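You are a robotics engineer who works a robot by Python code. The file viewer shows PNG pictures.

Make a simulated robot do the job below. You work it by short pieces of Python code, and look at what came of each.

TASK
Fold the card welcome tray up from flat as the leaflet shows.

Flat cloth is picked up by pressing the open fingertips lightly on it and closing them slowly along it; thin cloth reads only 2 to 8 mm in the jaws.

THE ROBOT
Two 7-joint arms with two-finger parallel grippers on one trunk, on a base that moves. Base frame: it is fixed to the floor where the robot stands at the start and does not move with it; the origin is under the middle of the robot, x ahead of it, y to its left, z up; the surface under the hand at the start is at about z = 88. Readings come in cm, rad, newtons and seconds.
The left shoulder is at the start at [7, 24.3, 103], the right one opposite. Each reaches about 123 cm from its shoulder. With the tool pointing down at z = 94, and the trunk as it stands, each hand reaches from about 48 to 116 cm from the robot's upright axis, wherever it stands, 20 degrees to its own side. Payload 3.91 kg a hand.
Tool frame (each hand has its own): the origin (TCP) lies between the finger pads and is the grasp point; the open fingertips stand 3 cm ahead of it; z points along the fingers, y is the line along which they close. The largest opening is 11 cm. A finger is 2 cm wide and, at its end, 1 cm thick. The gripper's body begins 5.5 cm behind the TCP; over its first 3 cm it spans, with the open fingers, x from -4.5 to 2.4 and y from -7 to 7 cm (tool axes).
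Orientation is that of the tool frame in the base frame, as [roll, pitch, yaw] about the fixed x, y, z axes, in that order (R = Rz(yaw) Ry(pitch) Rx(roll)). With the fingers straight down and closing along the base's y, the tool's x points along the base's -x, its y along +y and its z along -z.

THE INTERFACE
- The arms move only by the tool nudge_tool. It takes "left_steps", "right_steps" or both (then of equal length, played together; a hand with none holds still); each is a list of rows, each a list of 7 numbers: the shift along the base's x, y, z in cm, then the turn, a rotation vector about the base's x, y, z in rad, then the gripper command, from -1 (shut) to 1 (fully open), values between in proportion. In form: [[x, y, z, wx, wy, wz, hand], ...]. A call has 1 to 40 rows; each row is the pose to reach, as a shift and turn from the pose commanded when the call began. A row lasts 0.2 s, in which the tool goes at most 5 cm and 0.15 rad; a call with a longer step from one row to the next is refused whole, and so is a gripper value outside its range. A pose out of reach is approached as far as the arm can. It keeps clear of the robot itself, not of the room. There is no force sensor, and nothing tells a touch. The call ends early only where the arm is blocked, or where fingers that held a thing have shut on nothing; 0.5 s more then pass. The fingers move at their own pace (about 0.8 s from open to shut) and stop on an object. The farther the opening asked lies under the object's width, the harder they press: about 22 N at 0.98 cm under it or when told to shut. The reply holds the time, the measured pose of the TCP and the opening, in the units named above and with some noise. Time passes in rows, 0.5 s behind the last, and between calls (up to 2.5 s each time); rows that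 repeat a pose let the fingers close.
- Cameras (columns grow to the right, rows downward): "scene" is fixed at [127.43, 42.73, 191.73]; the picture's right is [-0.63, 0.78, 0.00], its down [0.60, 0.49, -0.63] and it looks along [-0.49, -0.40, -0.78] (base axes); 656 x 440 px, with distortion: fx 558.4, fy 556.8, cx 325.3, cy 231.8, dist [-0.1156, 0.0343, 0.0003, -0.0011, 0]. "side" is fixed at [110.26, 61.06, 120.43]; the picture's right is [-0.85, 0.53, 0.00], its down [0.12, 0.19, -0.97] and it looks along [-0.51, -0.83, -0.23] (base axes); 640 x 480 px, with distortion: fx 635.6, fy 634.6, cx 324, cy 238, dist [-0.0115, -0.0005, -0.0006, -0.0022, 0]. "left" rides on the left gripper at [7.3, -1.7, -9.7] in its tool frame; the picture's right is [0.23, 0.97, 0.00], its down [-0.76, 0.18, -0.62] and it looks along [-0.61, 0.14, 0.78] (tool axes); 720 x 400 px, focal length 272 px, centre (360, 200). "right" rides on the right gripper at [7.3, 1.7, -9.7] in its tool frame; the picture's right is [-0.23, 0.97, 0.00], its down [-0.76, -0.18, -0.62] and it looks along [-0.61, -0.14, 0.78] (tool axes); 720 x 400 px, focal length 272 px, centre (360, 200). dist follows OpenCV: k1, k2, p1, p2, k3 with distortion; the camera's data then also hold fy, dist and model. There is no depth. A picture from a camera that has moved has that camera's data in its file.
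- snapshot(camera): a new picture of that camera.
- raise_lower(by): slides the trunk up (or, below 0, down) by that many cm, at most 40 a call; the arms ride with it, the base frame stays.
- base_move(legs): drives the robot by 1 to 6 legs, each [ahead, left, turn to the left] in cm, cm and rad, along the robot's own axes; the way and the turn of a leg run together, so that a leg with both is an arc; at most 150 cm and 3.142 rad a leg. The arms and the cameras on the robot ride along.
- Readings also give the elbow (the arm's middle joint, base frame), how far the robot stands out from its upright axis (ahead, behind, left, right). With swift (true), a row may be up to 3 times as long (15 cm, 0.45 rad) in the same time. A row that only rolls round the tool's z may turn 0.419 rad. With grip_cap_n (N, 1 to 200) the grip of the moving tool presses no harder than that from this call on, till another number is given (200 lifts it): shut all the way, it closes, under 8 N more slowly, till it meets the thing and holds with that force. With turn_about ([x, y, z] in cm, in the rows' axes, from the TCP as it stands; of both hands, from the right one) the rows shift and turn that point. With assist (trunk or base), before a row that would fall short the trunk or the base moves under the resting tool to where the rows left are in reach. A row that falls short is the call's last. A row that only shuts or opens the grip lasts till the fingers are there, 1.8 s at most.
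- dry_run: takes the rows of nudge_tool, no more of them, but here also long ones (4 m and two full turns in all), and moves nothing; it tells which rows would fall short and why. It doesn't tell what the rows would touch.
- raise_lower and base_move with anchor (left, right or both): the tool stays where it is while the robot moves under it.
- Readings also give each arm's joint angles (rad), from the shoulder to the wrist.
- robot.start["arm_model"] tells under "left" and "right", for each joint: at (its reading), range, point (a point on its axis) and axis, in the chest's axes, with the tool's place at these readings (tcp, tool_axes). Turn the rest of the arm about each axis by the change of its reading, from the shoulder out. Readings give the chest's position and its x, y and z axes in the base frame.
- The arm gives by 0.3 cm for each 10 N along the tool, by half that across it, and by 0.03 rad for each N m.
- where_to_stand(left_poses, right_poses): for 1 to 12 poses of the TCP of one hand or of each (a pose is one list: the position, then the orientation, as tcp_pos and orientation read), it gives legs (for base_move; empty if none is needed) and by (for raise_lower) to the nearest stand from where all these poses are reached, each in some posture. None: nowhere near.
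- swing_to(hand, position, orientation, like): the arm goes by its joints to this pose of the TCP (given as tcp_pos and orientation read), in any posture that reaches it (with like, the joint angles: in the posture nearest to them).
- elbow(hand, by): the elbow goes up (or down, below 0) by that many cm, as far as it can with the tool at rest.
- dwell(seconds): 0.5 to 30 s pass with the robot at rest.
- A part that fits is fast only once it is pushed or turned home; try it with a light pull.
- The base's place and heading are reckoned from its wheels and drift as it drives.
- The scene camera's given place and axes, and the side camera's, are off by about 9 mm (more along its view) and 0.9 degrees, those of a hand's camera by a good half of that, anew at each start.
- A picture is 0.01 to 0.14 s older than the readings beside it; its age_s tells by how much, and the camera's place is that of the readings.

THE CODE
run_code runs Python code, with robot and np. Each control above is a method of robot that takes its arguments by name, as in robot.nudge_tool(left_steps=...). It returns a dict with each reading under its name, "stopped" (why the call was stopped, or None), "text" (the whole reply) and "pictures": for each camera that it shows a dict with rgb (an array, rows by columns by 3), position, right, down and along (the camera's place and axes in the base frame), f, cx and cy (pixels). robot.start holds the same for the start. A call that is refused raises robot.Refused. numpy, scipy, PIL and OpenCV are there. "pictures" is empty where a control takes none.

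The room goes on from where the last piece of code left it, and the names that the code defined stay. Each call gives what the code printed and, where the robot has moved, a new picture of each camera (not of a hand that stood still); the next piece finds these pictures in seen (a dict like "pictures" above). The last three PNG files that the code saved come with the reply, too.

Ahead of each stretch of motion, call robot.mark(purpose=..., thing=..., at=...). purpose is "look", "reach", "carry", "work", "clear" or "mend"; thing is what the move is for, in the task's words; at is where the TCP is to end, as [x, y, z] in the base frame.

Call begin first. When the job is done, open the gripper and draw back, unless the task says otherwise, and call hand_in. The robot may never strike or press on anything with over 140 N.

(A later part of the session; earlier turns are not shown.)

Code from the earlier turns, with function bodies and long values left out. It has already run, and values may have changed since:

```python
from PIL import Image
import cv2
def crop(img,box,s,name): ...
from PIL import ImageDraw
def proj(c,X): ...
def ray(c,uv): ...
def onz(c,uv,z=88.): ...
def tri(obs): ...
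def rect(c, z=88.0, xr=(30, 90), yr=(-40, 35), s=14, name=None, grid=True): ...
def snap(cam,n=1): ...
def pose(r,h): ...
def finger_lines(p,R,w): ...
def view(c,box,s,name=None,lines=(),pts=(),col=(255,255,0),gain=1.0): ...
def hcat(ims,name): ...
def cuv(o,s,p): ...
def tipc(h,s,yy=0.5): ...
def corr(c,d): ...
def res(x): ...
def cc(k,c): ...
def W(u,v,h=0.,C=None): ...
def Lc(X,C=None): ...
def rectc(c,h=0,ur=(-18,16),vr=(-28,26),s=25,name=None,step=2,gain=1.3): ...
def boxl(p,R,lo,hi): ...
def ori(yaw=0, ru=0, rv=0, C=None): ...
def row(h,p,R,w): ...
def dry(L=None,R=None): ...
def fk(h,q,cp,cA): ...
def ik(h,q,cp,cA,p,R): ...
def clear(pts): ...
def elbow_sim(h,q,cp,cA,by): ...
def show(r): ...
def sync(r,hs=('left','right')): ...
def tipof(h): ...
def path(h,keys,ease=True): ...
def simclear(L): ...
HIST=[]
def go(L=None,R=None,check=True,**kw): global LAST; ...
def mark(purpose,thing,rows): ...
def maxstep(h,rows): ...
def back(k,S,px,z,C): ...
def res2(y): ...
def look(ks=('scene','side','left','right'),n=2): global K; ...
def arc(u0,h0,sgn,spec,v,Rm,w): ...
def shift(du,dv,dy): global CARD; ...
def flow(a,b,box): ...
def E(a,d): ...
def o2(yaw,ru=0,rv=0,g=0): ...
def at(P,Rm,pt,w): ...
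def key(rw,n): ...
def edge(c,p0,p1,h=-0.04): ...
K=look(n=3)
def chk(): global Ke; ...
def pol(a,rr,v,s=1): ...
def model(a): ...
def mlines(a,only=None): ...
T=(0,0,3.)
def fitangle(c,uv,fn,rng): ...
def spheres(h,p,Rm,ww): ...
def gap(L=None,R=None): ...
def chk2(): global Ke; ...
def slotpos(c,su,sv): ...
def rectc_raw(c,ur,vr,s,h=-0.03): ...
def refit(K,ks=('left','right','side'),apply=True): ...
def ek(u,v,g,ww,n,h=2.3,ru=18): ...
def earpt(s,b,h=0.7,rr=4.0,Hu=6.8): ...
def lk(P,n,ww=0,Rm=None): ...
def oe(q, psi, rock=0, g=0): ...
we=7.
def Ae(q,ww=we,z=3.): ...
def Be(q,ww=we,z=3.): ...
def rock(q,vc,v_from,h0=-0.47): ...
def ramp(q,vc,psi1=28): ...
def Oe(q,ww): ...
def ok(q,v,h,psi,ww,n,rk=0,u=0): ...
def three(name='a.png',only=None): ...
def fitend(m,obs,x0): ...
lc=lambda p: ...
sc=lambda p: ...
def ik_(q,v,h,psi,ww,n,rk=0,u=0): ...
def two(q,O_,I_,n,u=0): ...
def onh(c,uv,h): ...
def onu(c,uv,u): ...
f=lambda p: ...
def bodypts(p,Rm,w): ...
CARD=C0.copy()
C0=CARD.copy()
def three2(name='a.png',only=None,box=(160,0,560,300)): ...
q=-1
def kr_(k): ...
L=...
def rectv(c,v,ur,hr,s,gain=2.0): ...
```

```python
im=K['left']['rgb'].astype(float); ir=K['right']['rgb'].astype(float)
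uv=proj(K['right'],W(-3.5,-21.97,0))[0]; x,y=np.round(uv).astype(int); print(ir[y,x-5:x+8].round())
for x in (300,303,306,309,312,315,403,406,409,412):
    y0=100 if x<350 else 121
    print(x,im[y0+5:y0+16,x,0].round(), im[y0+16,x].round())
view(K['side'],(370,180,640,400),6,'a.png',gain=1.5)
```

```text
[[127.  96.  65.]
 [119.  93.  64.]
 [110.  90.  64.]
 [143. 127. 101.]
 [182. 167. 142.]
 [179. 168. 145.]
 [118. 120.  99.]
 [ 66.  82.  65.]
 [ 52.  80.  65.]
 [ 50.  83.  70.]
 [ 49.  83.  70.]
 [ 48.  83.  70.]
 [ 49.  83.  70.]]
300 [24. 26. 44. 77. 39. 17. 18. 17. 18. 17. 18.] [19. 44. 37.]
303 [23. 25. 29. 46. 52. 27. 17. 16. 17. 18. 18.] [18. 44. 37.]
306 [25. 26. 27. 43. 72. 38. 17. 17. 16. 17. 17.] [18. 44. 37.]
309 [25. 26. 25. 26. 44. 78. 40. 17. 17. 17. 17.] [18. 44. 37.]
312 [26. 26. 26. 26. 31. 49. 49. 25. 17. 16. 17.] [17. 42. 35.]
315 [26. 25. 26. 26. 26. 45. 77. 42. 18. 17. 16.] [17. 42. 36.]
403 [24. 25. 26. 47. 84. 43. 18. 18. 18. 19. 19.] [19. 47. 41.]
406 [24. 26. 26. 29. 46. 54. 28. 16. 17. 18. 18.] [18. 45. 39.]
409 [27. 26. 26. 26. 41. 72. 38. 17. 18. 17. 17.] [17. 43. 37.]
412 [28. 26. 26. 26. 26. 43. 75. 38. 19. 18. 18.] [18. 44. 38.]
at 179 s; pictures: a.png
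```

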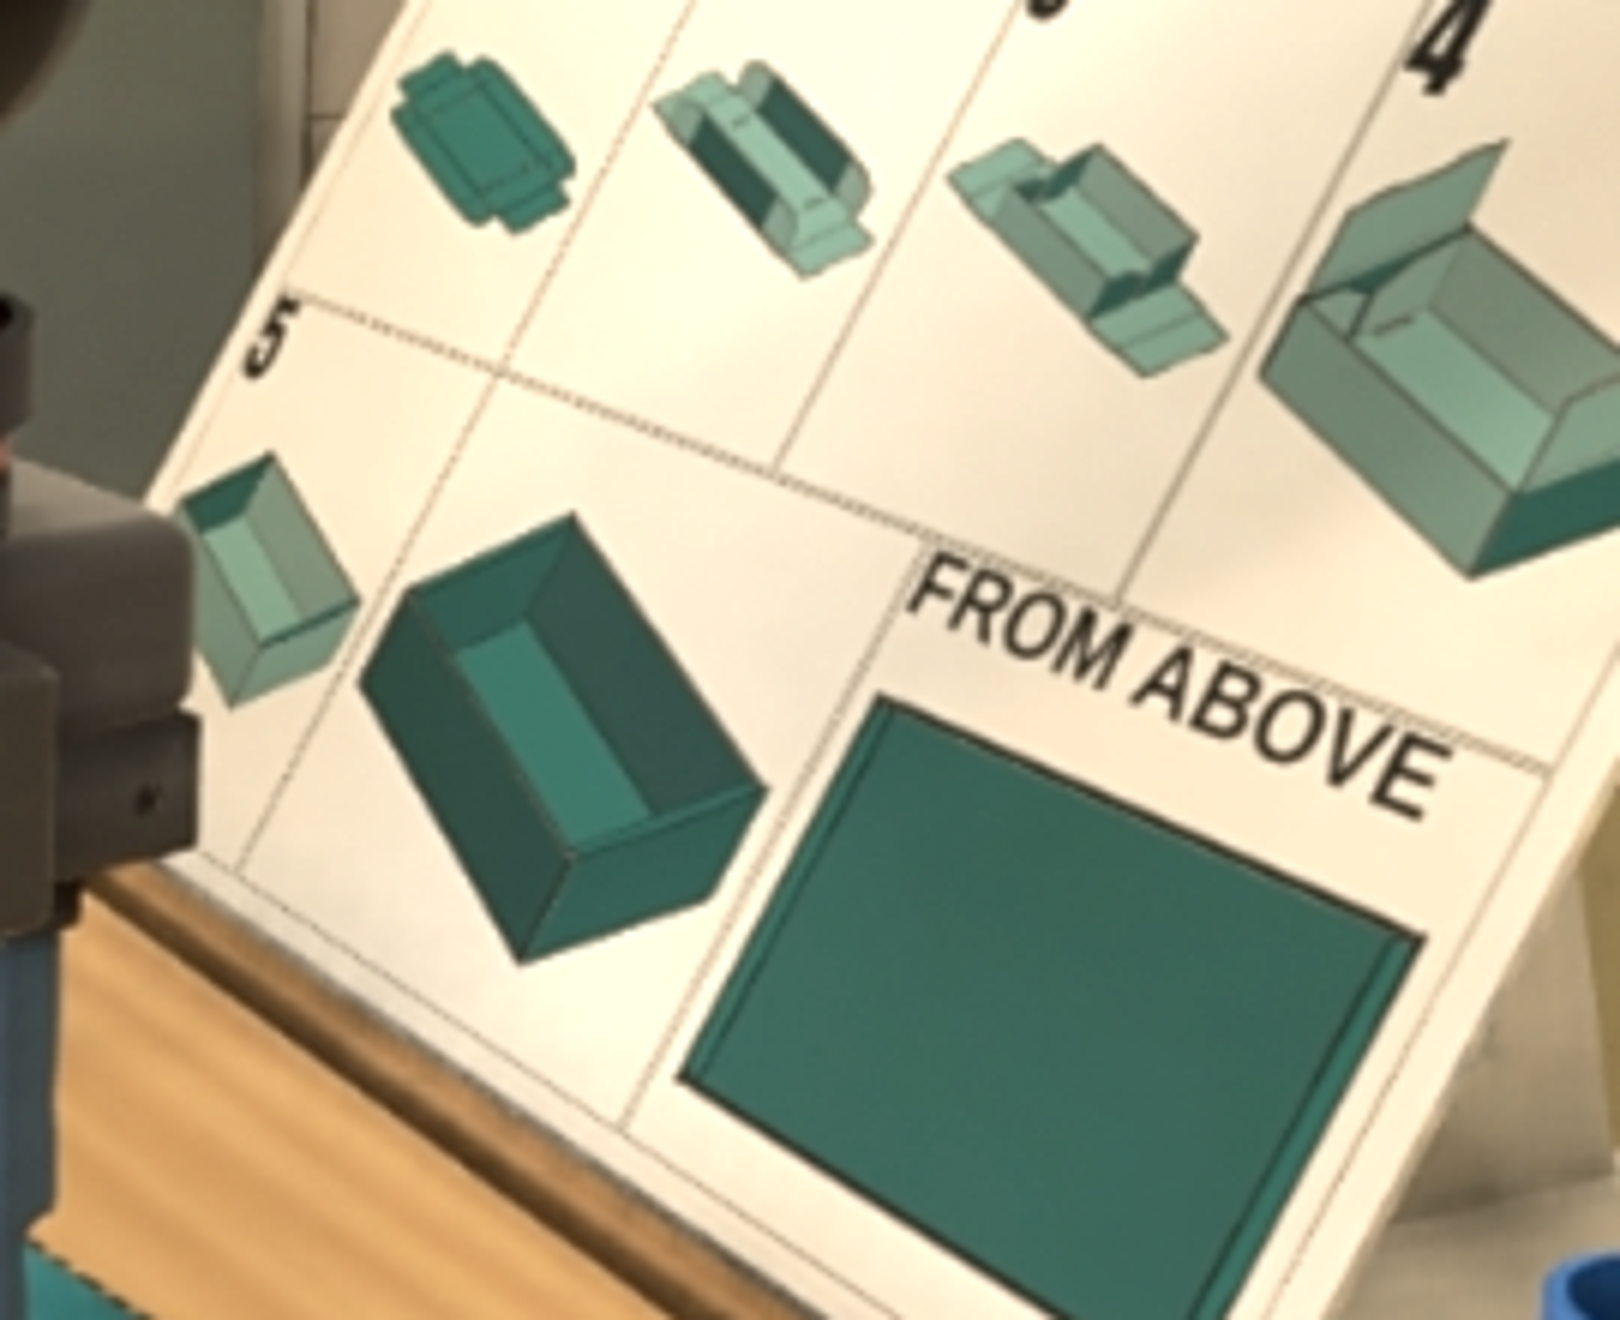

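```python
a=view(K['side'],(245,435,325,475),22,gain=2.0); b=view(K['side'],(335,390,415,430),22,gain=2.0)
a.save('a.png'); b.save('b.png')
for P in [(6.3,10.2,5.4),(6.3,10.95,5.4),(6.3,10.2,5.6),(6.75,10.95,5.3),(7.2,10.5,5.1)]: print(P,(proj(K['side'],W(*P))[0]+0.5-[245,435])*22)
for P in [(-6.3,10.2,5.4),(-6.3,10.95,5.4),(-6.3,10.2,5.6),(-6.75,10.95,5.3),(-7.2,10.5,5.1)]: print(P,(proj(K['side'],W(*P))[0]+0.5-[335,390])*22)
hcat([view(K['left'],(210,95,290,165),12,gain=2.0),view(K['left'],(420,130,500,200),12,gain=2.0)],'c.png')
```

```text
(6.3, 10.2, 5.4) [468.974 177.271]
(6.3, 10.95, 5.4) [560.339 275.136]
(6.3, 10.2, 5.6) [467.737 127.251]
(6.75, 10.95, 5.3) [445.676 336.103]
(7.2, 10.5, 5.1) [277.006 362.356]
(-6.3, 10.2, 5.4) [1319.76   303.547]
(-6.3, 10.95, 5.4) [1432.519  380.625]
(-6.3, 10.2, 5.6) [1320.997  258.348]
(-6.75, 10.95, 5.3) [1521.797  375.33 ]
(-7.2, 10.5, 5.1) [1541.047  346.575]
at 179 s; pictures: a.png, b.png, c.png
```

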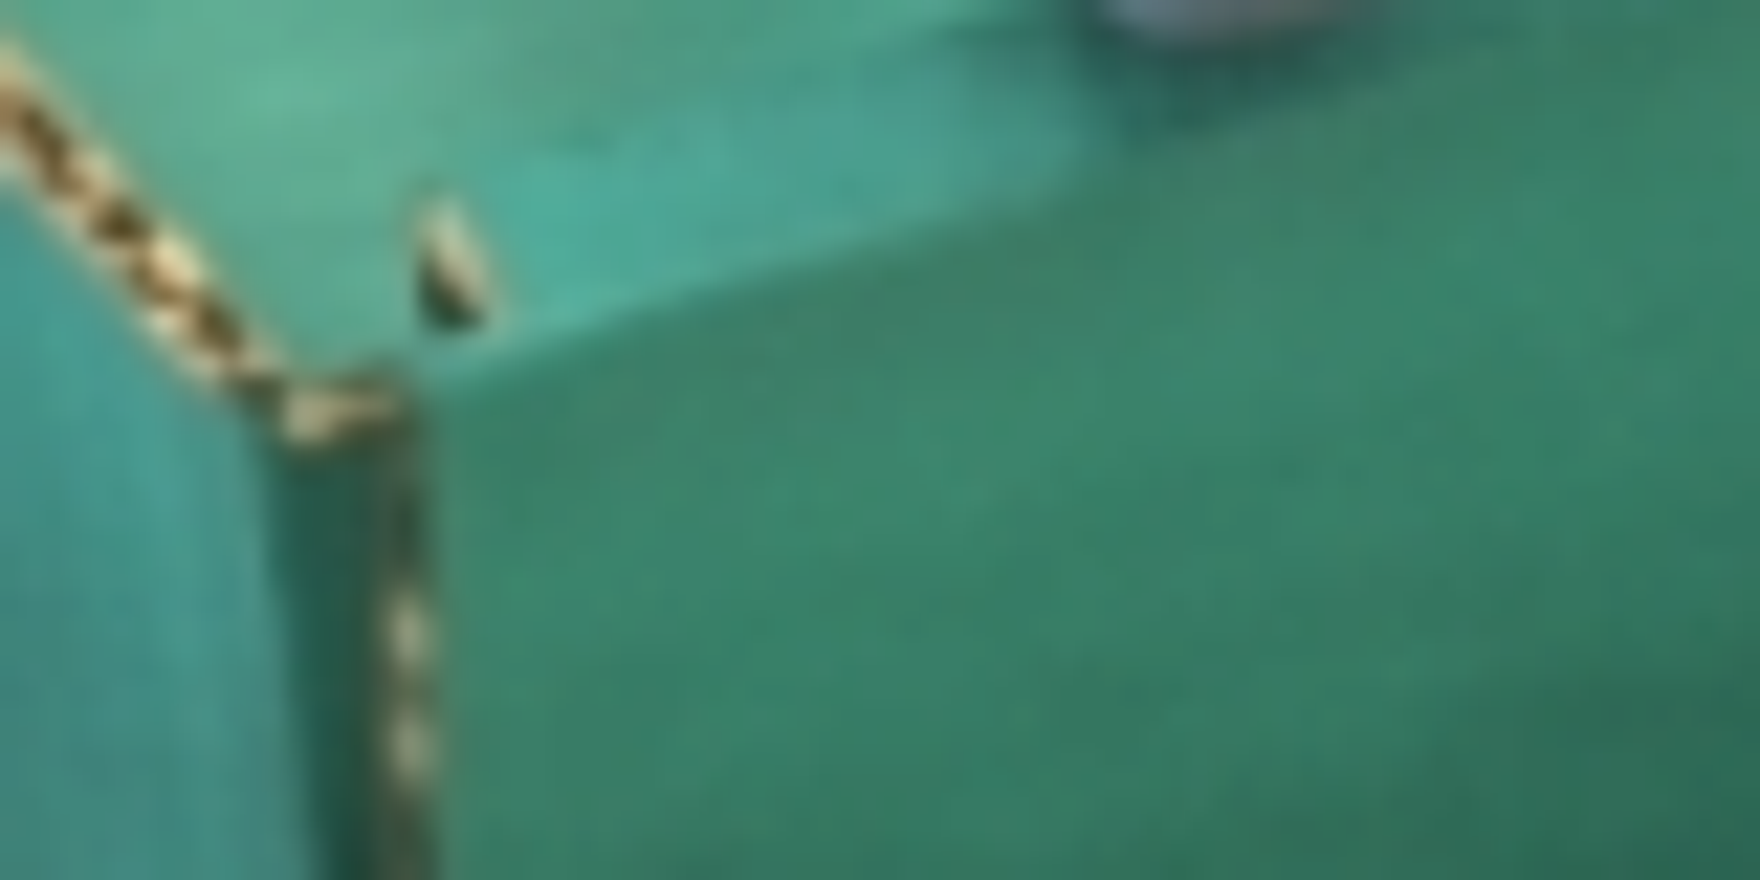

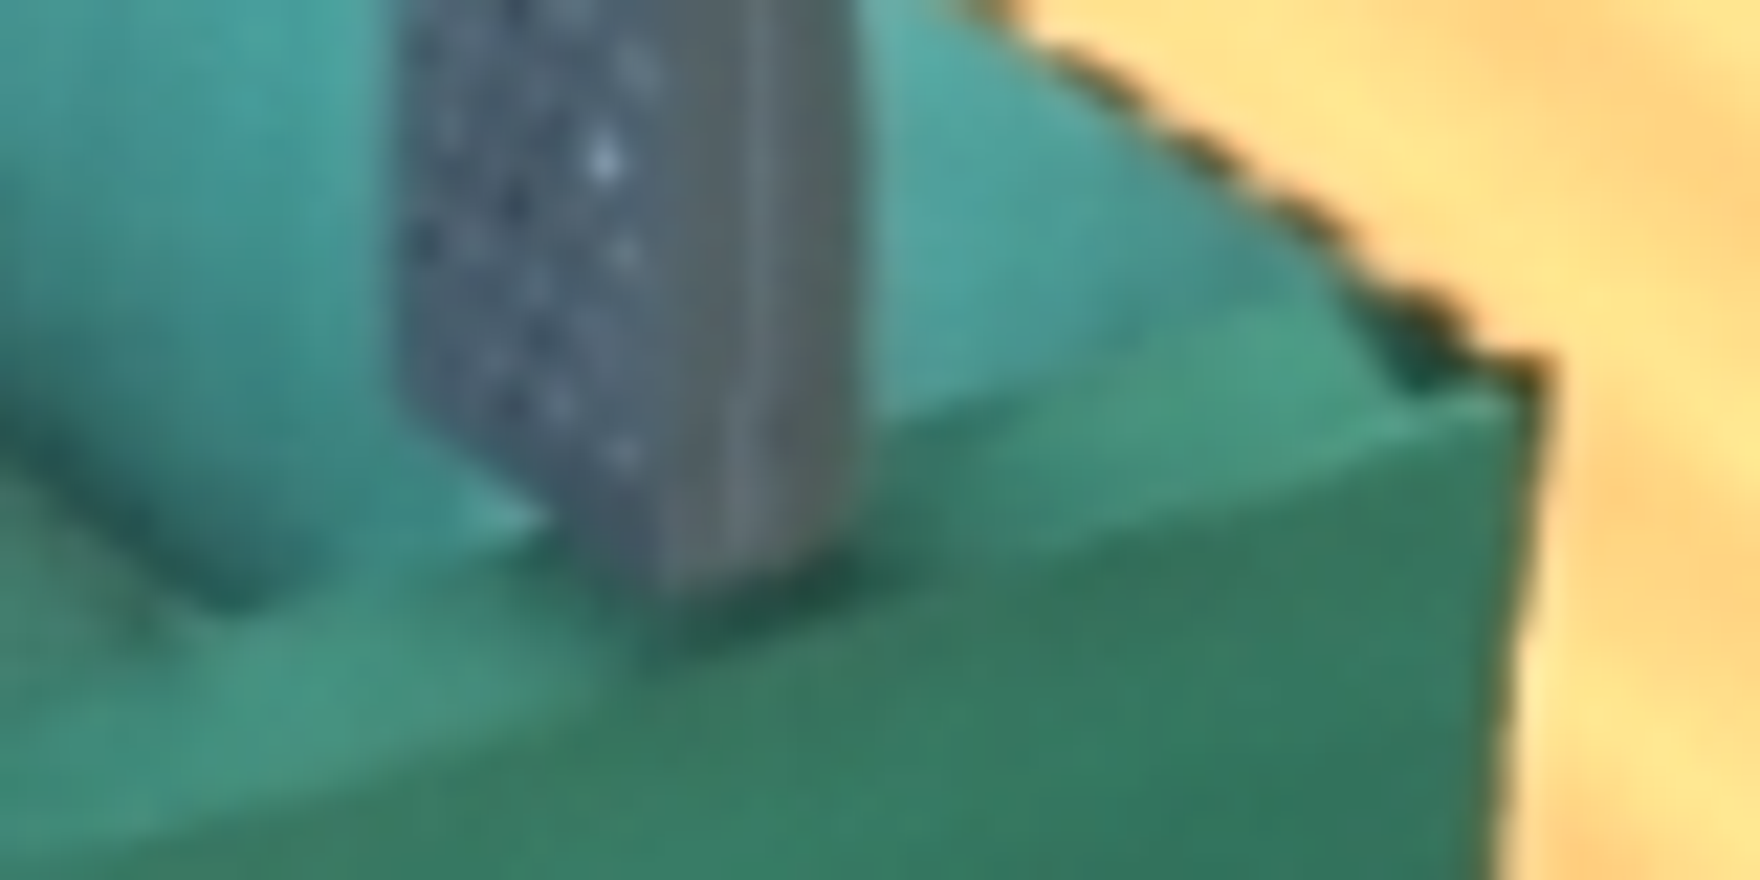

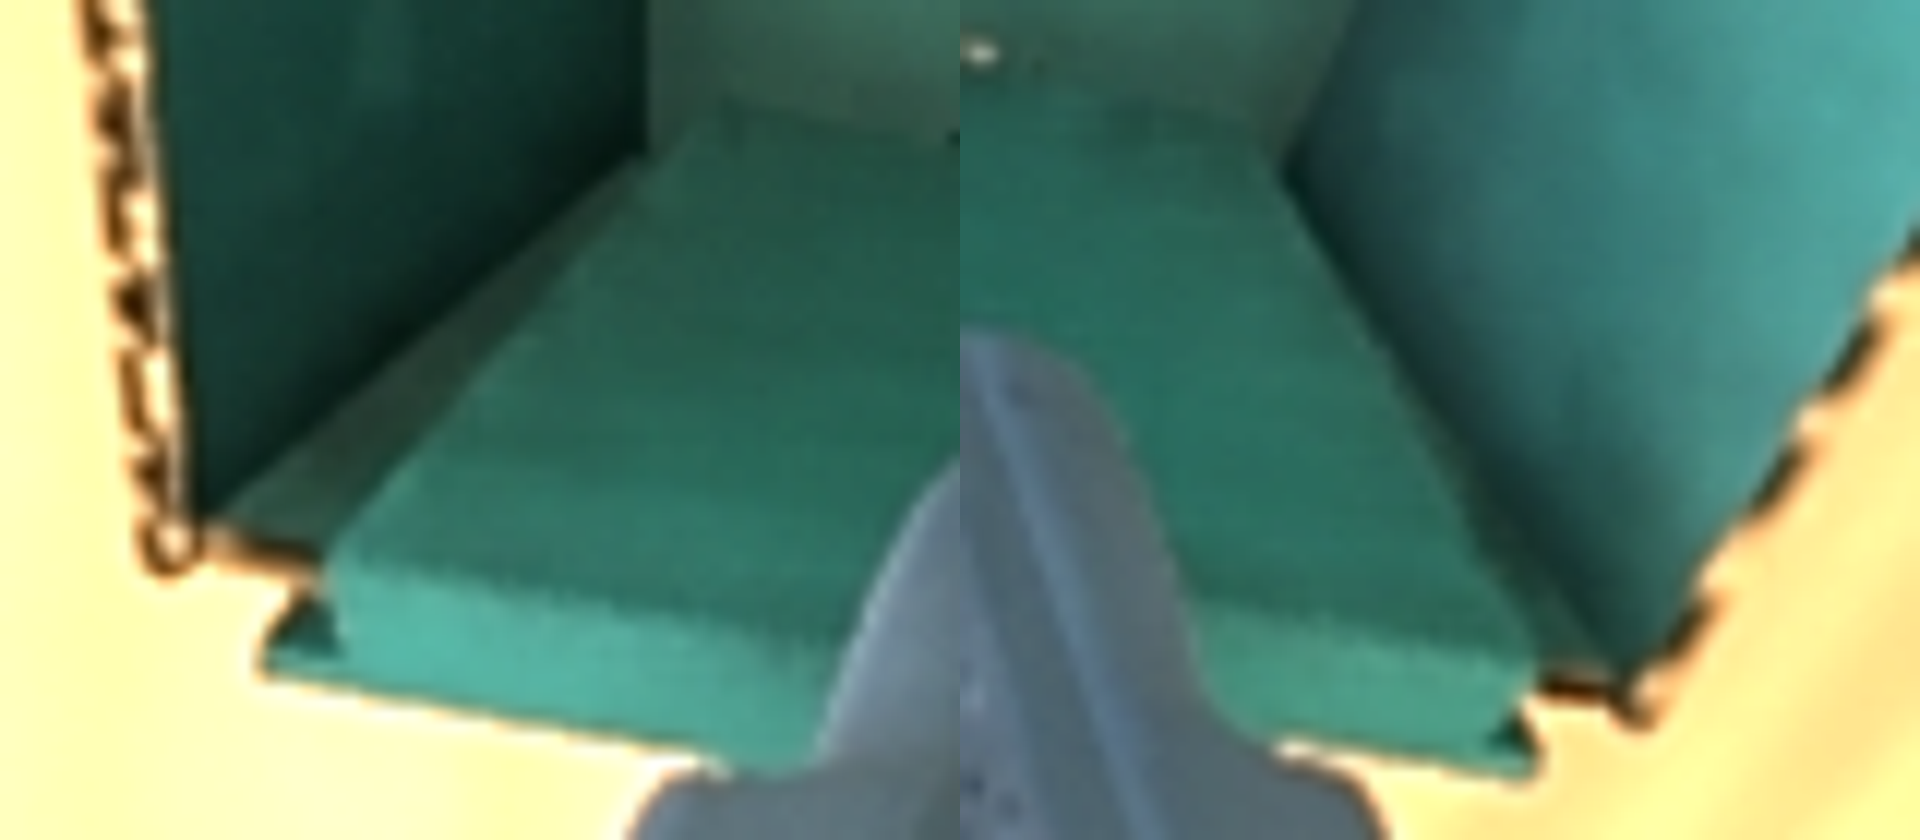

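```python
ims=[];ims2=[]
for r in HIST[-9:]:
    if 'side' not in r['pictures']: continue
    c=cc('side',r['pictures']['side']); C=C0 if r['time']<170 else CARD
    x,y=np.round(proj(c,W(6.3,10.5,5.3,C))[0]).astype(int)
    im=view(c,(x-12,y-14,x+16,y+14),14,gain=2.0); ImageDraw.Draw(im).text((5,5),str(r['time'])); ims.append(im)
a=hcat(ims[:5],None);b=hcat(ims[5:],None);o=Image.new('RGB',(a.width,a.height*2));o.paste(a,(0,0));o.paste(b,(0,a.height));o.save('a.png')
for r in HIST[-9:]:
    if 'left' not in r['pictures']: continue
    c=cc('left',r['pictures']['left']); C=C0 if r['time']<170 else CARD
    x,y=np.round(proj(c,W(-3.5,10.,0,C))[0]).astype(int)
    im=view(c,(x-20,y-35,x+20,y+35),11,gain=2.0); ImageDraw.Draw(im).text((5,5),str(r['time'])); ims2.append(im)
a=hcat(ims2[:4],None);b=hcat(ims2[4:],None);o=Image.new('RGB',(max(a.width,b.width),a.height*2));o.paste(a,(0,0));o.paste(b,(0,a.height));o.save('b.png')
```

```text
Traceback (most recent call last):
  File "code84", line 8, in <module>
    a=hcat(ims[:5],None);b=hcat(ims[5:],None);o=Image.new('RGB',(a.width,a.height*2));o.paste(a,(0,0));o.paste(b,(0,a.height));o.save('a.png')
  File "code4", line 22, in hcat
    W=sum(i.width for i in ims);H=max(i.height for i in ims);o=Image.new('RGB',(W,H));x=0
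                                  ~~~^^^^^^^^^^^^^^^^^^^^^^^
ValueError: max() iterable argument is empty
at 179 s; pictures: none, as the robot has not moved
```

```python
KB=K
L=path('left',[key(at((0.05,9.85,4.4),o2(90),T,5.5),3)])
mark('work','top of the left inner wall',L)
go(L)
look(n=4)
def stack(ims,name):
    o=Image.new('RGB',(max(i.width for i in ims),sum(i.height for i in ims)));y=0
    for i in ims:o.paste(i,(0,y));y+=i.height
    o.save(name)
stack([view(k['left'],(270,90,450,150),9,gain=2.2) for k in (KB,K)],'a.png')
stack([view(k['side'],(245,425,345,465),16,gain=2.0) for k in (KB,K)],'b.png')
```

```text
stopped: None t 179.2
left tcp [83.5  19.57 96.69] err [0.164 0.026 1.07 ] [ 0.004  0.001 -0.002] w 5.34 tip(card) [0.208 9.892 5.47 ] 
    q [ 1.681  0.586 -2.173  1.573 -1.478  1.031 -0.661] elbow [53.59, 51.5, 141.32] signclear 17.4
right tcp [82.68 -9.11 92.86] err [-0.048  0.085  0.006] [ 0.003 -0.003  0.003] w 7.09 tip(card) [  0.112 -18.695   1.643] 
    q [ 1.379  0.538 -1.785  1.532 -1.733  1.21  -2.028] elbow [54.6, -48.83, 128.78] signclear 32.7
at 179 s; pictures: scene, side, a.png, b.png
```

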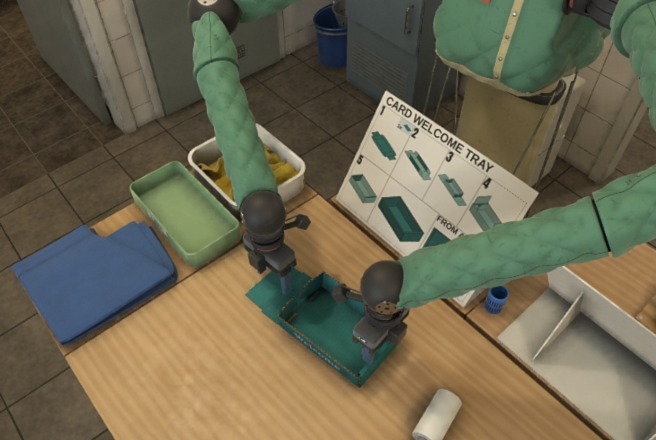

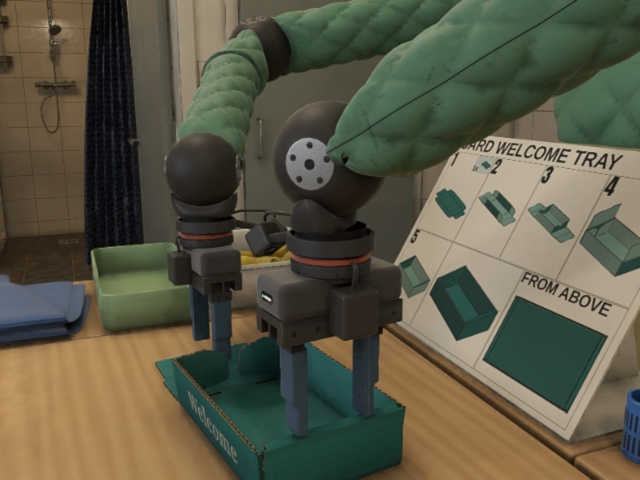

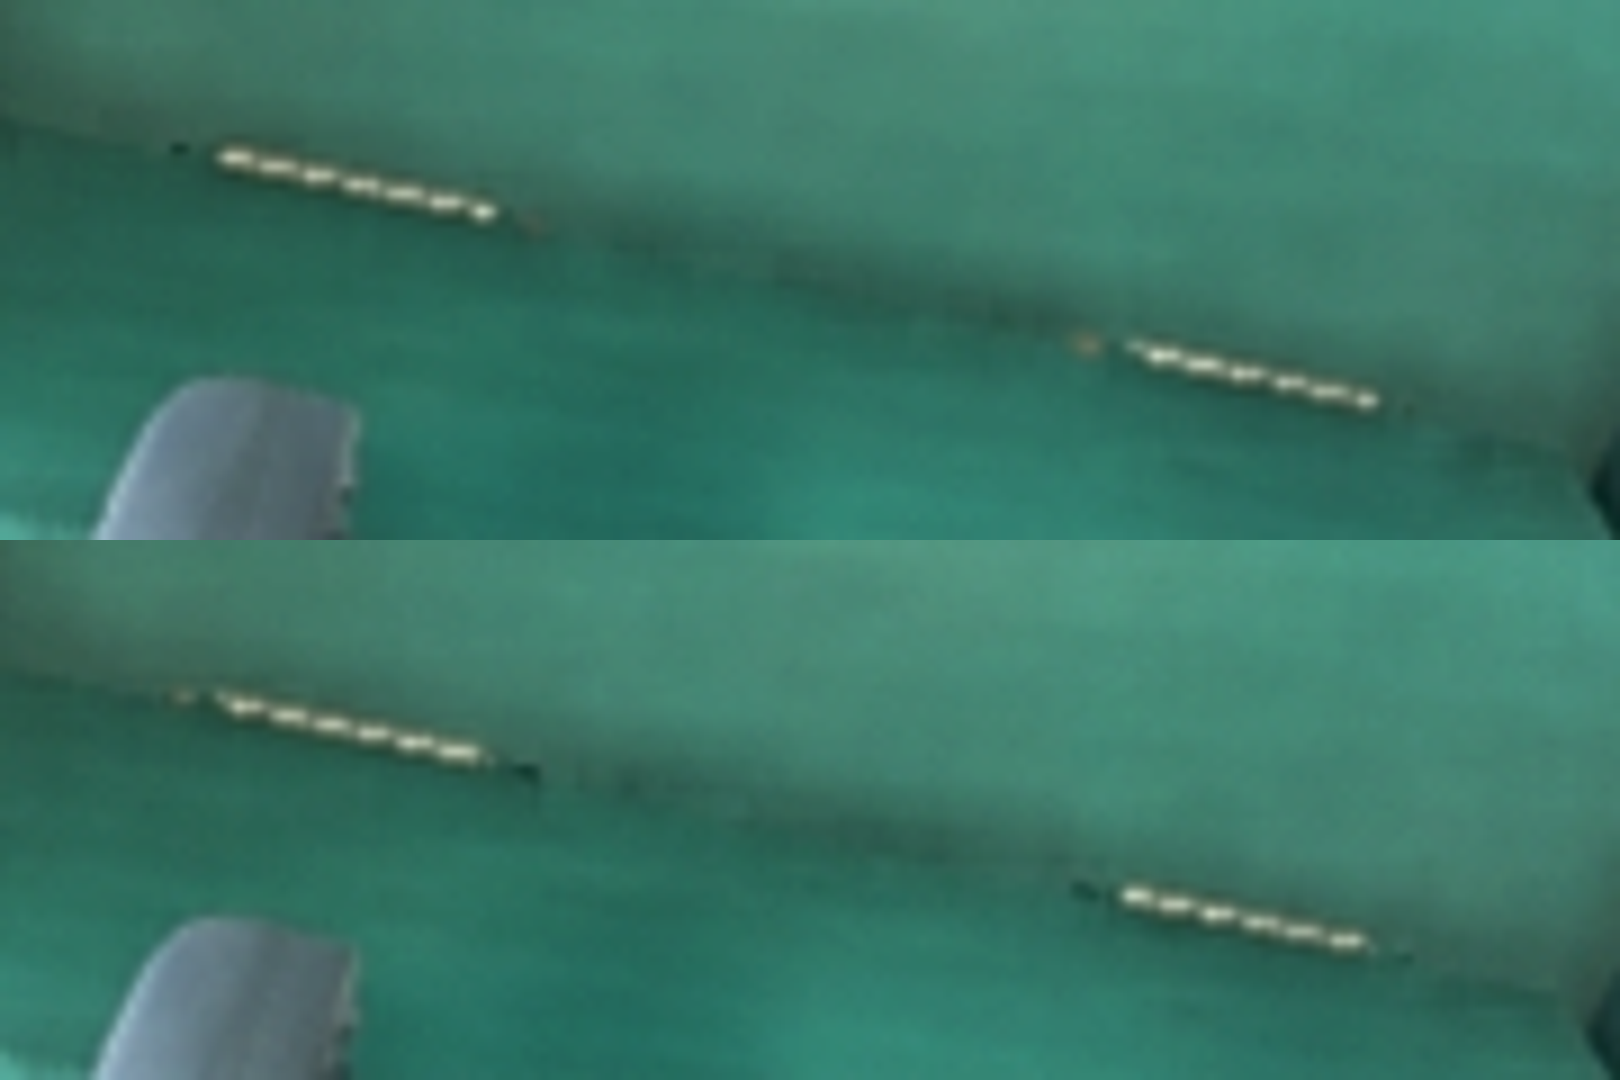

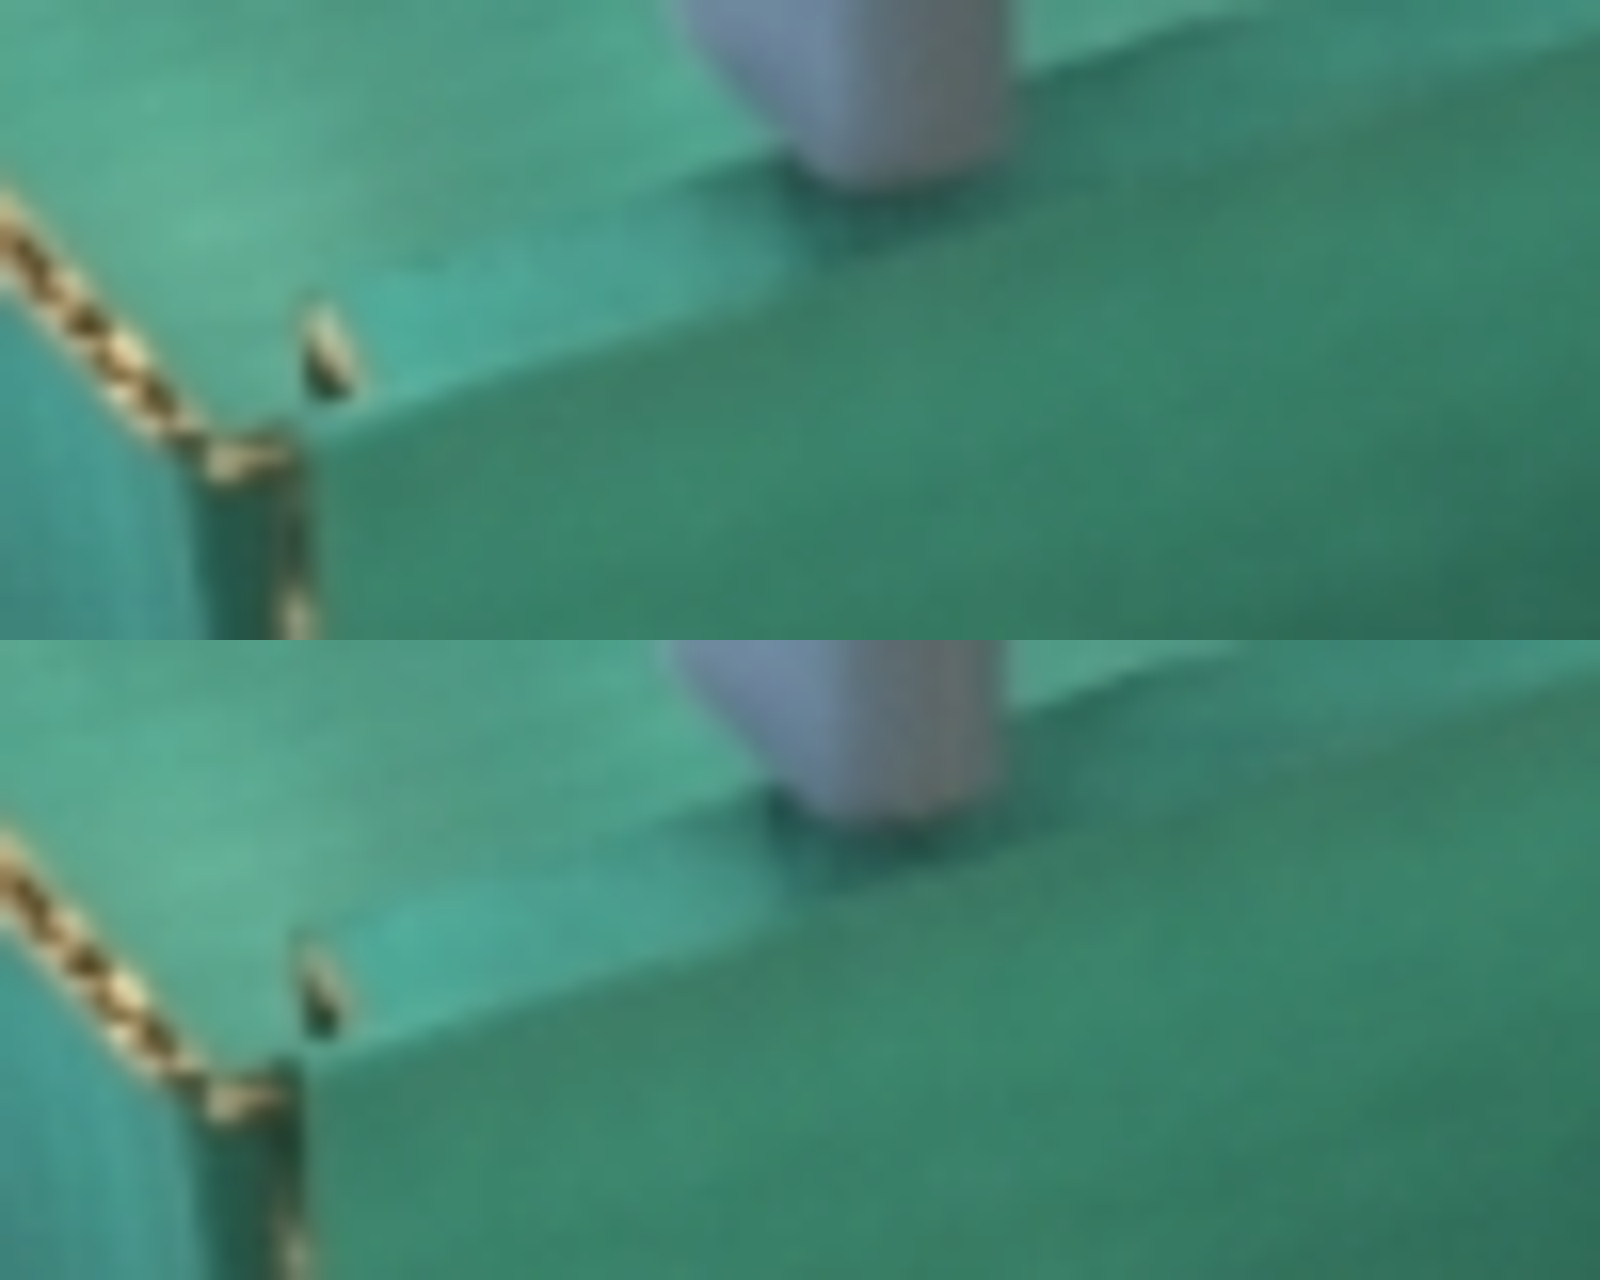

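```python
print((proj(K['left'],W(3.5,10,0.2))-proj(K['left'],W(3.5,10,0)))[0]/0.2)
L=path('left',[key(at((0,9.7,5.9),o2(90,1),T,5.5),2),key(at((0,8.4,5.6),o2(90,4),T,5.5),2),key(at((0,8.7,2.3),o2(90,7),T,5.5),3),key(at((0,9.3,1.75),o2(90,7),T,5.5),2),key(at((0,9.5,1.3),o2(90,7),T,5.5),3)])
Rh=oe(-1,0.3,0,3)
R=path('right',[key(at((-0.95,-22.35,-0.35),Rh,Ae(-1),we),5)])
print(maxstep('left',L),maxstep('right',R),gap(L,R))
mark('work','left inner wall, out against the ears',L)
go(L,R)
look(n=4)
view(K['left'],(220,60,500,220),6,'a.png',gain=2.2)
stack([view(k['side'],(245,425,345,465),16,gain=2.0) for k in (KB,K)],'b.png')
```

```text
[-2.277  5.572]
(np.float64(1.4461834412428956), 0.028214190779705613) (np.float64(0.5823007756183926), 0.009651182160538837) 9.53
stopped: None t 182.1
left tcp [83.39 18.39 92.49] err [ 0.121 -0.44  -0.008] [-0.005 -0.    -0.003] w 5.58 tip(card) [0.134 9.048 1.291] 
    q [ 1.649  0.513 -2.215  1.539 -1.555  1.059 -0.578] elbow [55.43, 48.26, 140.26] signclear 16.3
right tcp [82.83 -8.95 91.22] err [0.041 0.271 0.332] [ 0.012 -0.002  0.003] w 6.96 tip(card) [  0.221 -18.596   0.   ] 
    q [ 1.367  0.518 -1.796  1.51  -1.738  1.216 -2.03 ] elbow [54.59, -47.97, 127.84] signclear 32.0
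at 182 s; pictures: scene, right, left, side, a.png, b.png
```

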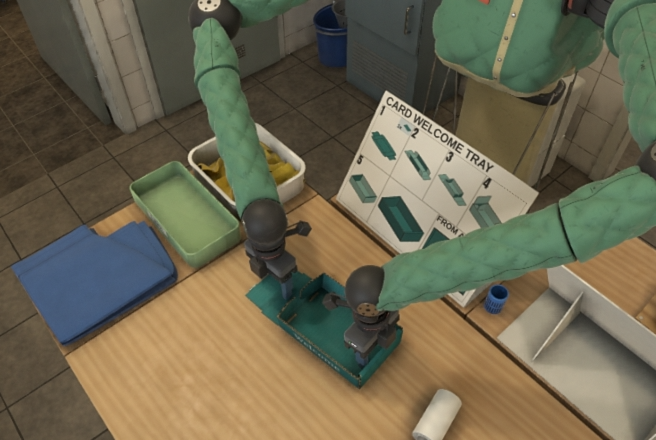

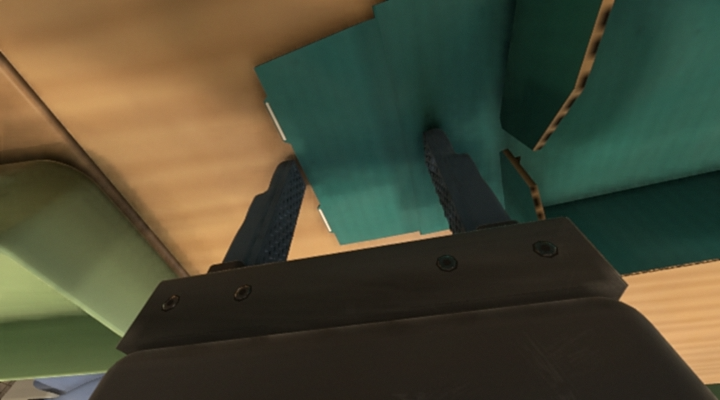

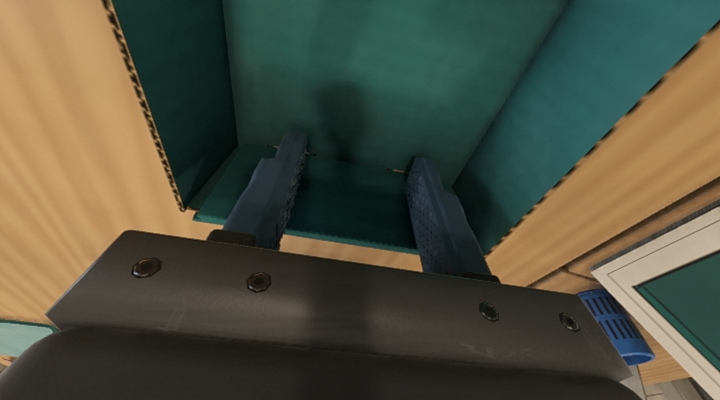

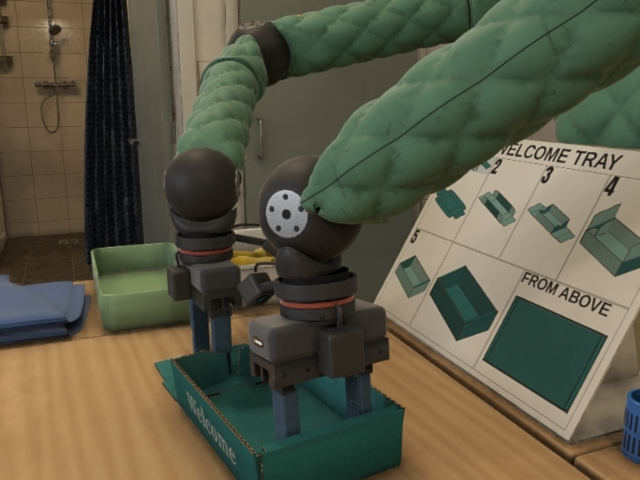

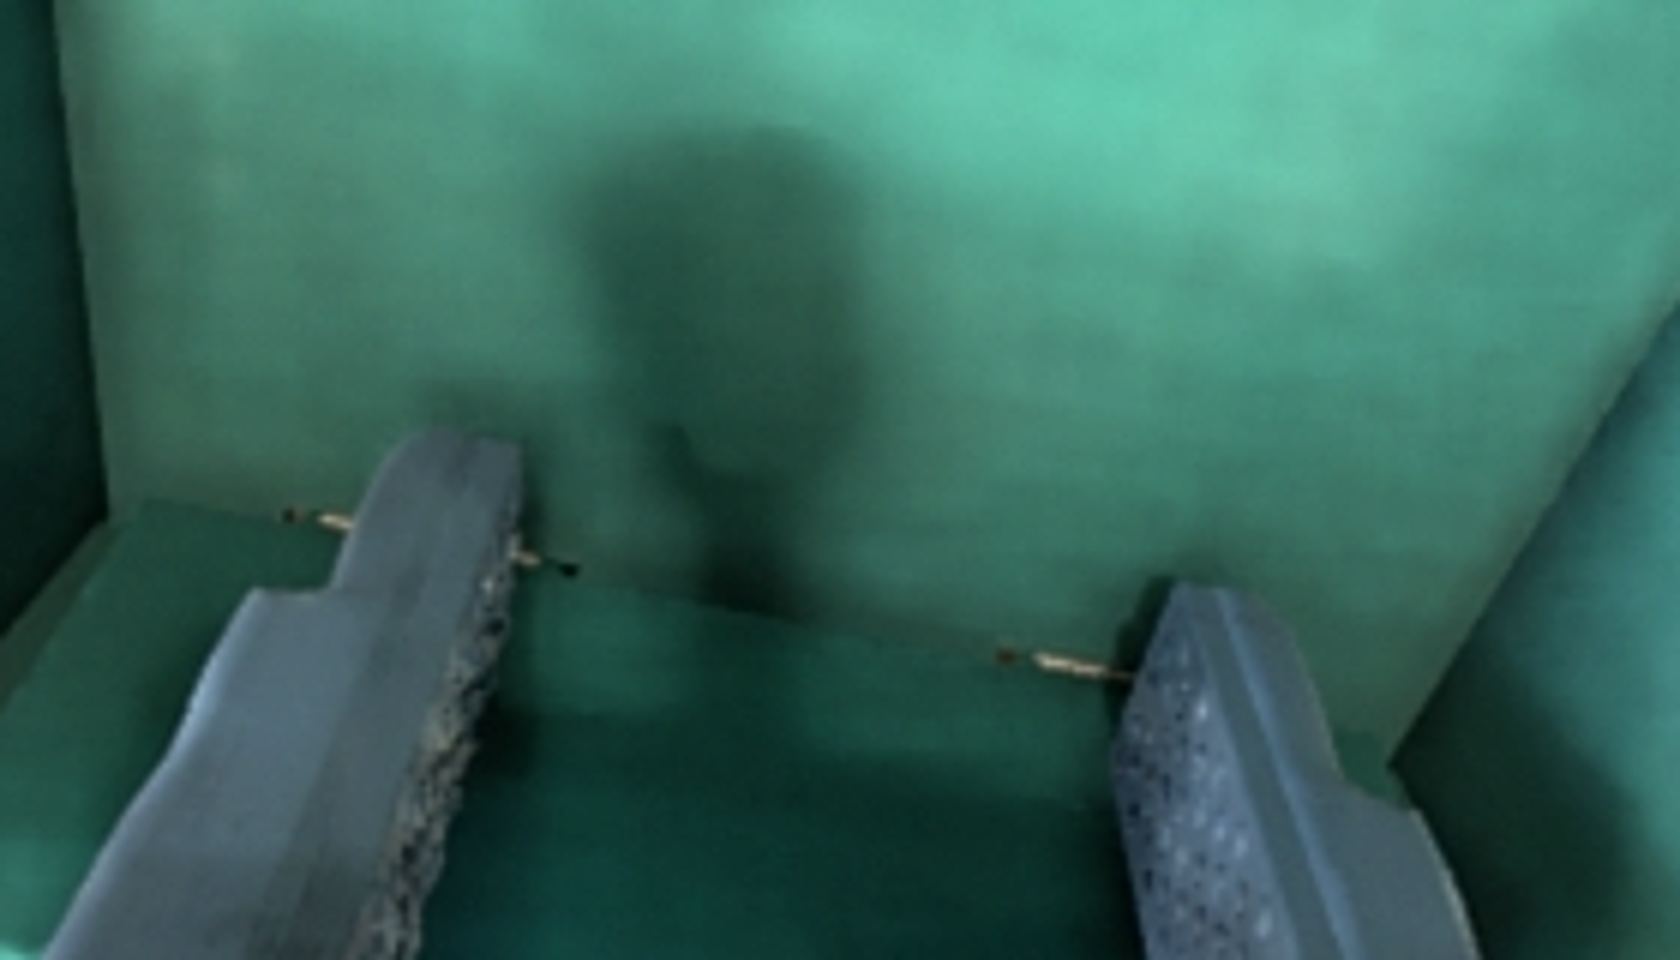

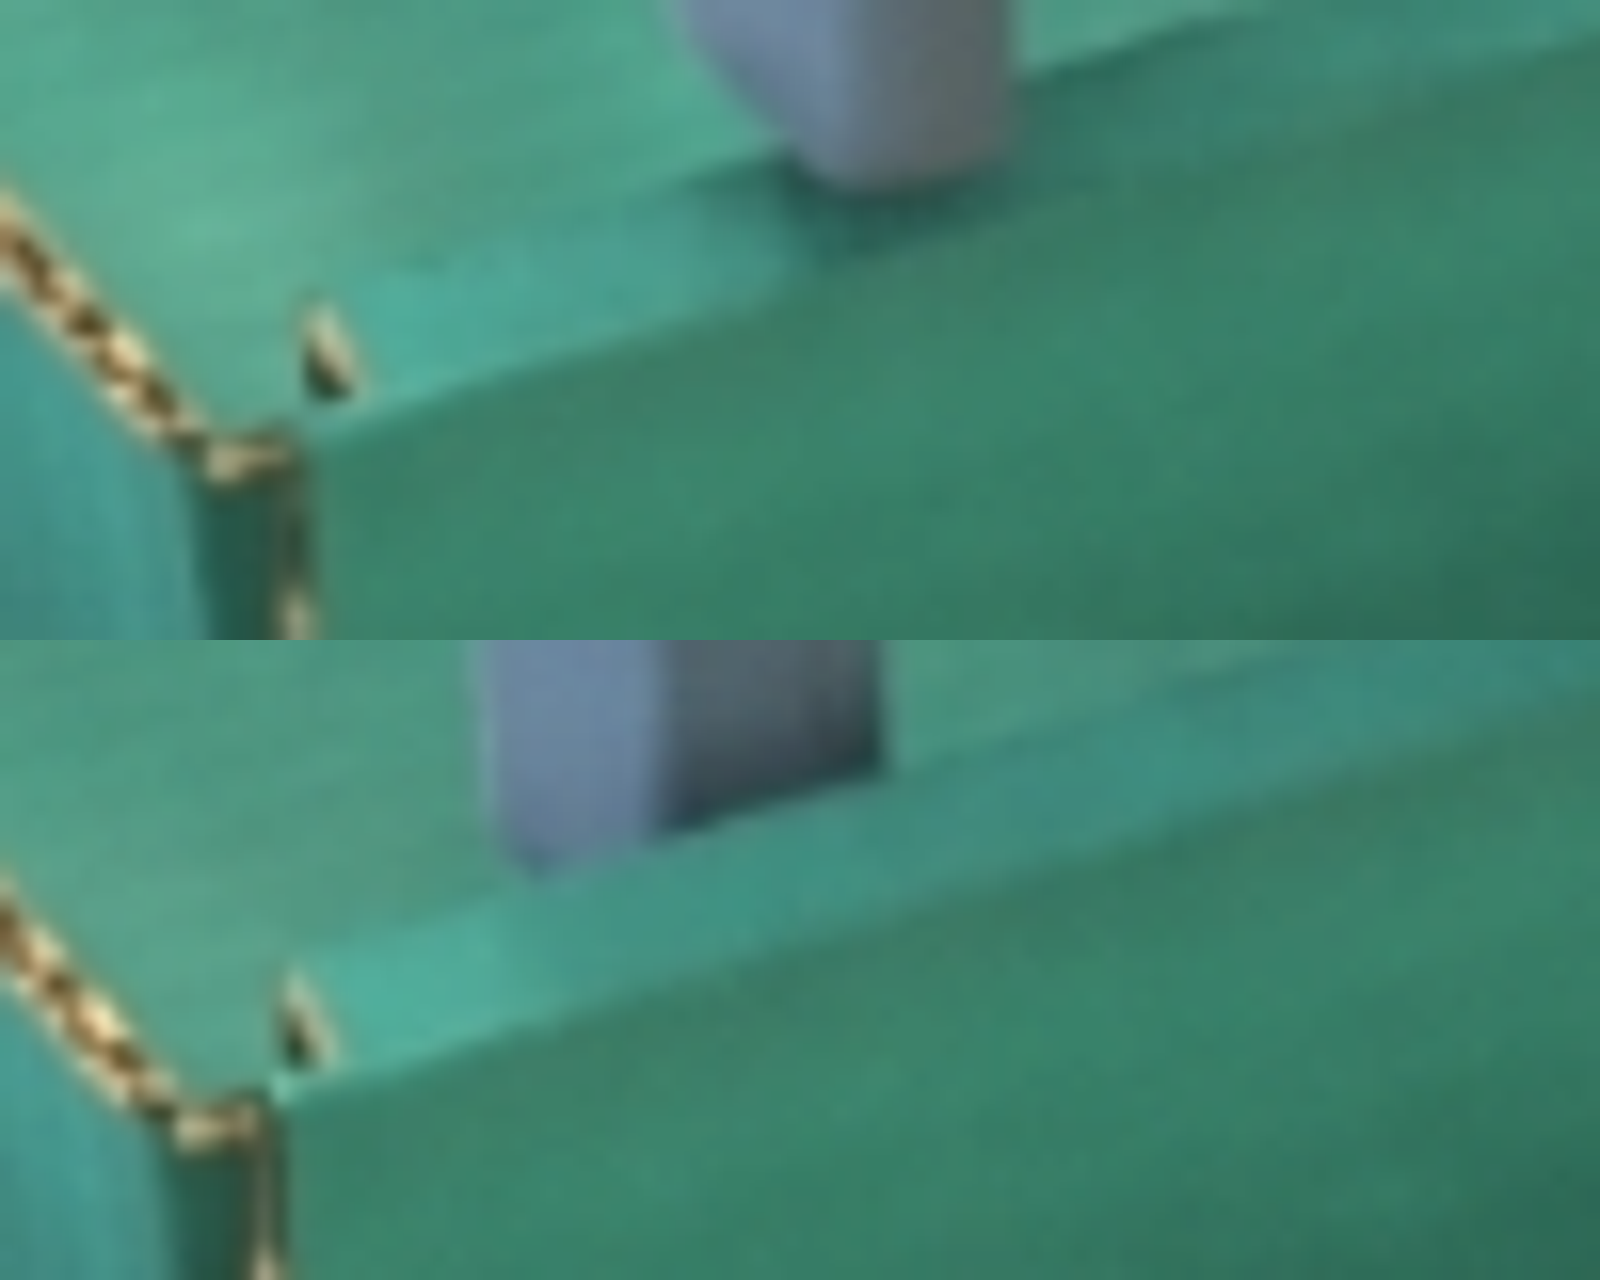

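```python
look(ks=('left','right','side','scene'),n=8)
c=K['left']; im=c['rgb'].astype(float)
print('px/cm h',(proj(c,W(3.5,10,0.2))-proj(c,W(3.5,10,0)))[0]/0.2,'px/cm v',(proj(c,W(3.5,10.2,0))-proj(c,W(3.5,10,0)))[0]/0.2, Lc(c['position']))
np.set_printoptions(linewidth=200)
print('R');print(im[164:178,380:410,0].astype(int));print('G');print(im[164:178,380:410,1].astype(int))
def nn(c,box,s,gain): return Image.fromarray(np.clip(c['rgb']*gain,0,255).astype(np.uint8)).crop(box).resize(((box[2]-box[0])*s,(box[3]-box[1])*s),Image.NEAREST)
stack([nn(c,(230,132,330,166),18,3.0),nn(c,(370,158,470,194),18,3.0)],'a.png')
```

```text
px/cm h [-3.523 10.244] px/cm v [-0.956 14.333] [ 1.502  0.505 12.822]
R
[[20 21 21 21 21 21 22 20 21 20 22 21 21 20 20 20 20 20 20 20 19 18 18 18 17 17 13  7  5  6]
 [18 19 19 18 19 19 21 21 20 19 20 21 21 20 20 20 20 19 19 19 19 18 18 17 17 16  9  5  4  5]
 [18 18 18 17 18 19 22 23 23 21 21 22 22 20 20 20 20 20 19 19 18 18 17 17 17 14  7  4  3  4]
 [18 19 18 18 19 20 22 26 26 23 22 22 21 21 22 23 22 22 21 21 19 18 17 17 18 14  6  3  4  3]
 [16 16 17 17 19 21 19 20 21 22 21 18 23 28 27 24 23 21 21 21 19 19 19 18 18 13  4  3  3  2]
 [15 15 16 17 18 21 16 15 15 17 16 16 34 49 53 43 40 35 30 25 22 21 19 19 18 12  5  4  2  0]
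 [16 15 15 15 16 17 17 16 16 17 16 14 22 45 71 72 74 66 54 46 36 33 28 26 18 11  5  2  1  1]
 [15 14 12 12 13 13 14 16 16 14 13 12 13 21 33 34 38 43 43 61 60 61 56 44 27 12  7  3  0  4]
 [14 13 13 13 13 13 12 13 13 12 12 11 12 13 13 12 14 17 17 28 28 31 36 26 23 17 18 17 12 16]
 [13 14 13 13 13 13 12 13 13 12 12 12 12 12 11 12 12 11 10 10 10 11 13  9  6  4  5  7  8 22]
 [14 14 14 13 14 13 13 14 13 13 12 12 13 12 12 12 11 10 10 10 10 10  9  7  1  0  0  0  4 24]
 [14 13 13 13 14 13 13 12 13 12 12 12 12 11 11 11 11 10 10 10 11 10 10  8  1  1  0  0 10 24]
 [13 14 13 13 13 13 13 13 12 13 12 13 12 12 12 12 11 10 10 10 11 11 11 10  3  2  0  4 22 25]
 [14 14 14 14 13 13 13 13 12 12 13 13 13 12 13 12 12 11 11 11 11 11 11  9  4  1  0 10 25 25]]
G
[[39 39 40 40 40 41 41 40 40 40 41 41 40 40 40 40 40 39 39 38 37 37 36 35 34 32 27 19 16 16]
 [36 36 37 36 37 38 40 40 40 39 39 40 40 39 40 39 39 38 38 37 37 36 35 34 33 31 22 16 14 14]
 [35 35 35 34 36 36 39 41 41 39 39 40 40 39 40 39 39 38 38 37 36 36 35 33 32 28 19 14 12 12]
 [35 35 34 34 35 36 37 40 40 39 39 39 38 37 39 40 39 39 38 38 36 35 34 33 33 28 18 13 11 11]
 [33 33 33 34 35 34 29 28 29 33 35 33 36 40 38 36 36 34 35 35 35 34 34 33 33 26 15 12 11  9]
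 [34 33 34 34 35 33 24 19 20 27 29 30 45 57 58 48 45 41 37 34 32 32 31 32 30 23 14 11  9  7]
 [35 34 33 33 33 32 27 24 24 29 31 29 33 52 74 73 75 68 56 49 39 38 34 33 27 19 12  8  6  7]
 [34 33 31 31 31 30 28 29 29 29 29 28 26 31 41 40 42 47 45 63 61 62 58 47 31 16 12  8  5 11]
 [34 33 31 32 31 31 29 30 30 29 29 29 28 28 26 24 24 26 25 34 33 35 40 30 27 21 21 20 17 23]
 [33 33 33 33 32 32 30 31 31 30 30 30 29 29 27 27 27 26 23 22 21 21 23 18 13  9  9 11 13 29]
 [34 34 34 33 34 33 32 33 32 31 31 31 32 30 29 29 27 27 26 25 25 24 23 20 10  6  5  4 11 32]
 [34 34 34 34 34 33 32 32 32 32 32 31 31 30 29 29 28 27 26 27 27 26 26 22 12  9  7  5 17 33]
 [34 34 34 34 33 33 33 33 33 33 33 32 32 31 31 30 29 28 28 27 28 28 28 25 15 11  8 11 29 34]
 [34 35 35 35 34 34 33 33 33 33 34 33 33 32 32 31 31 29 29 28 29 29 29 25 17 11  9 18 33 34]]
at 182 s; pictures: a.png
```

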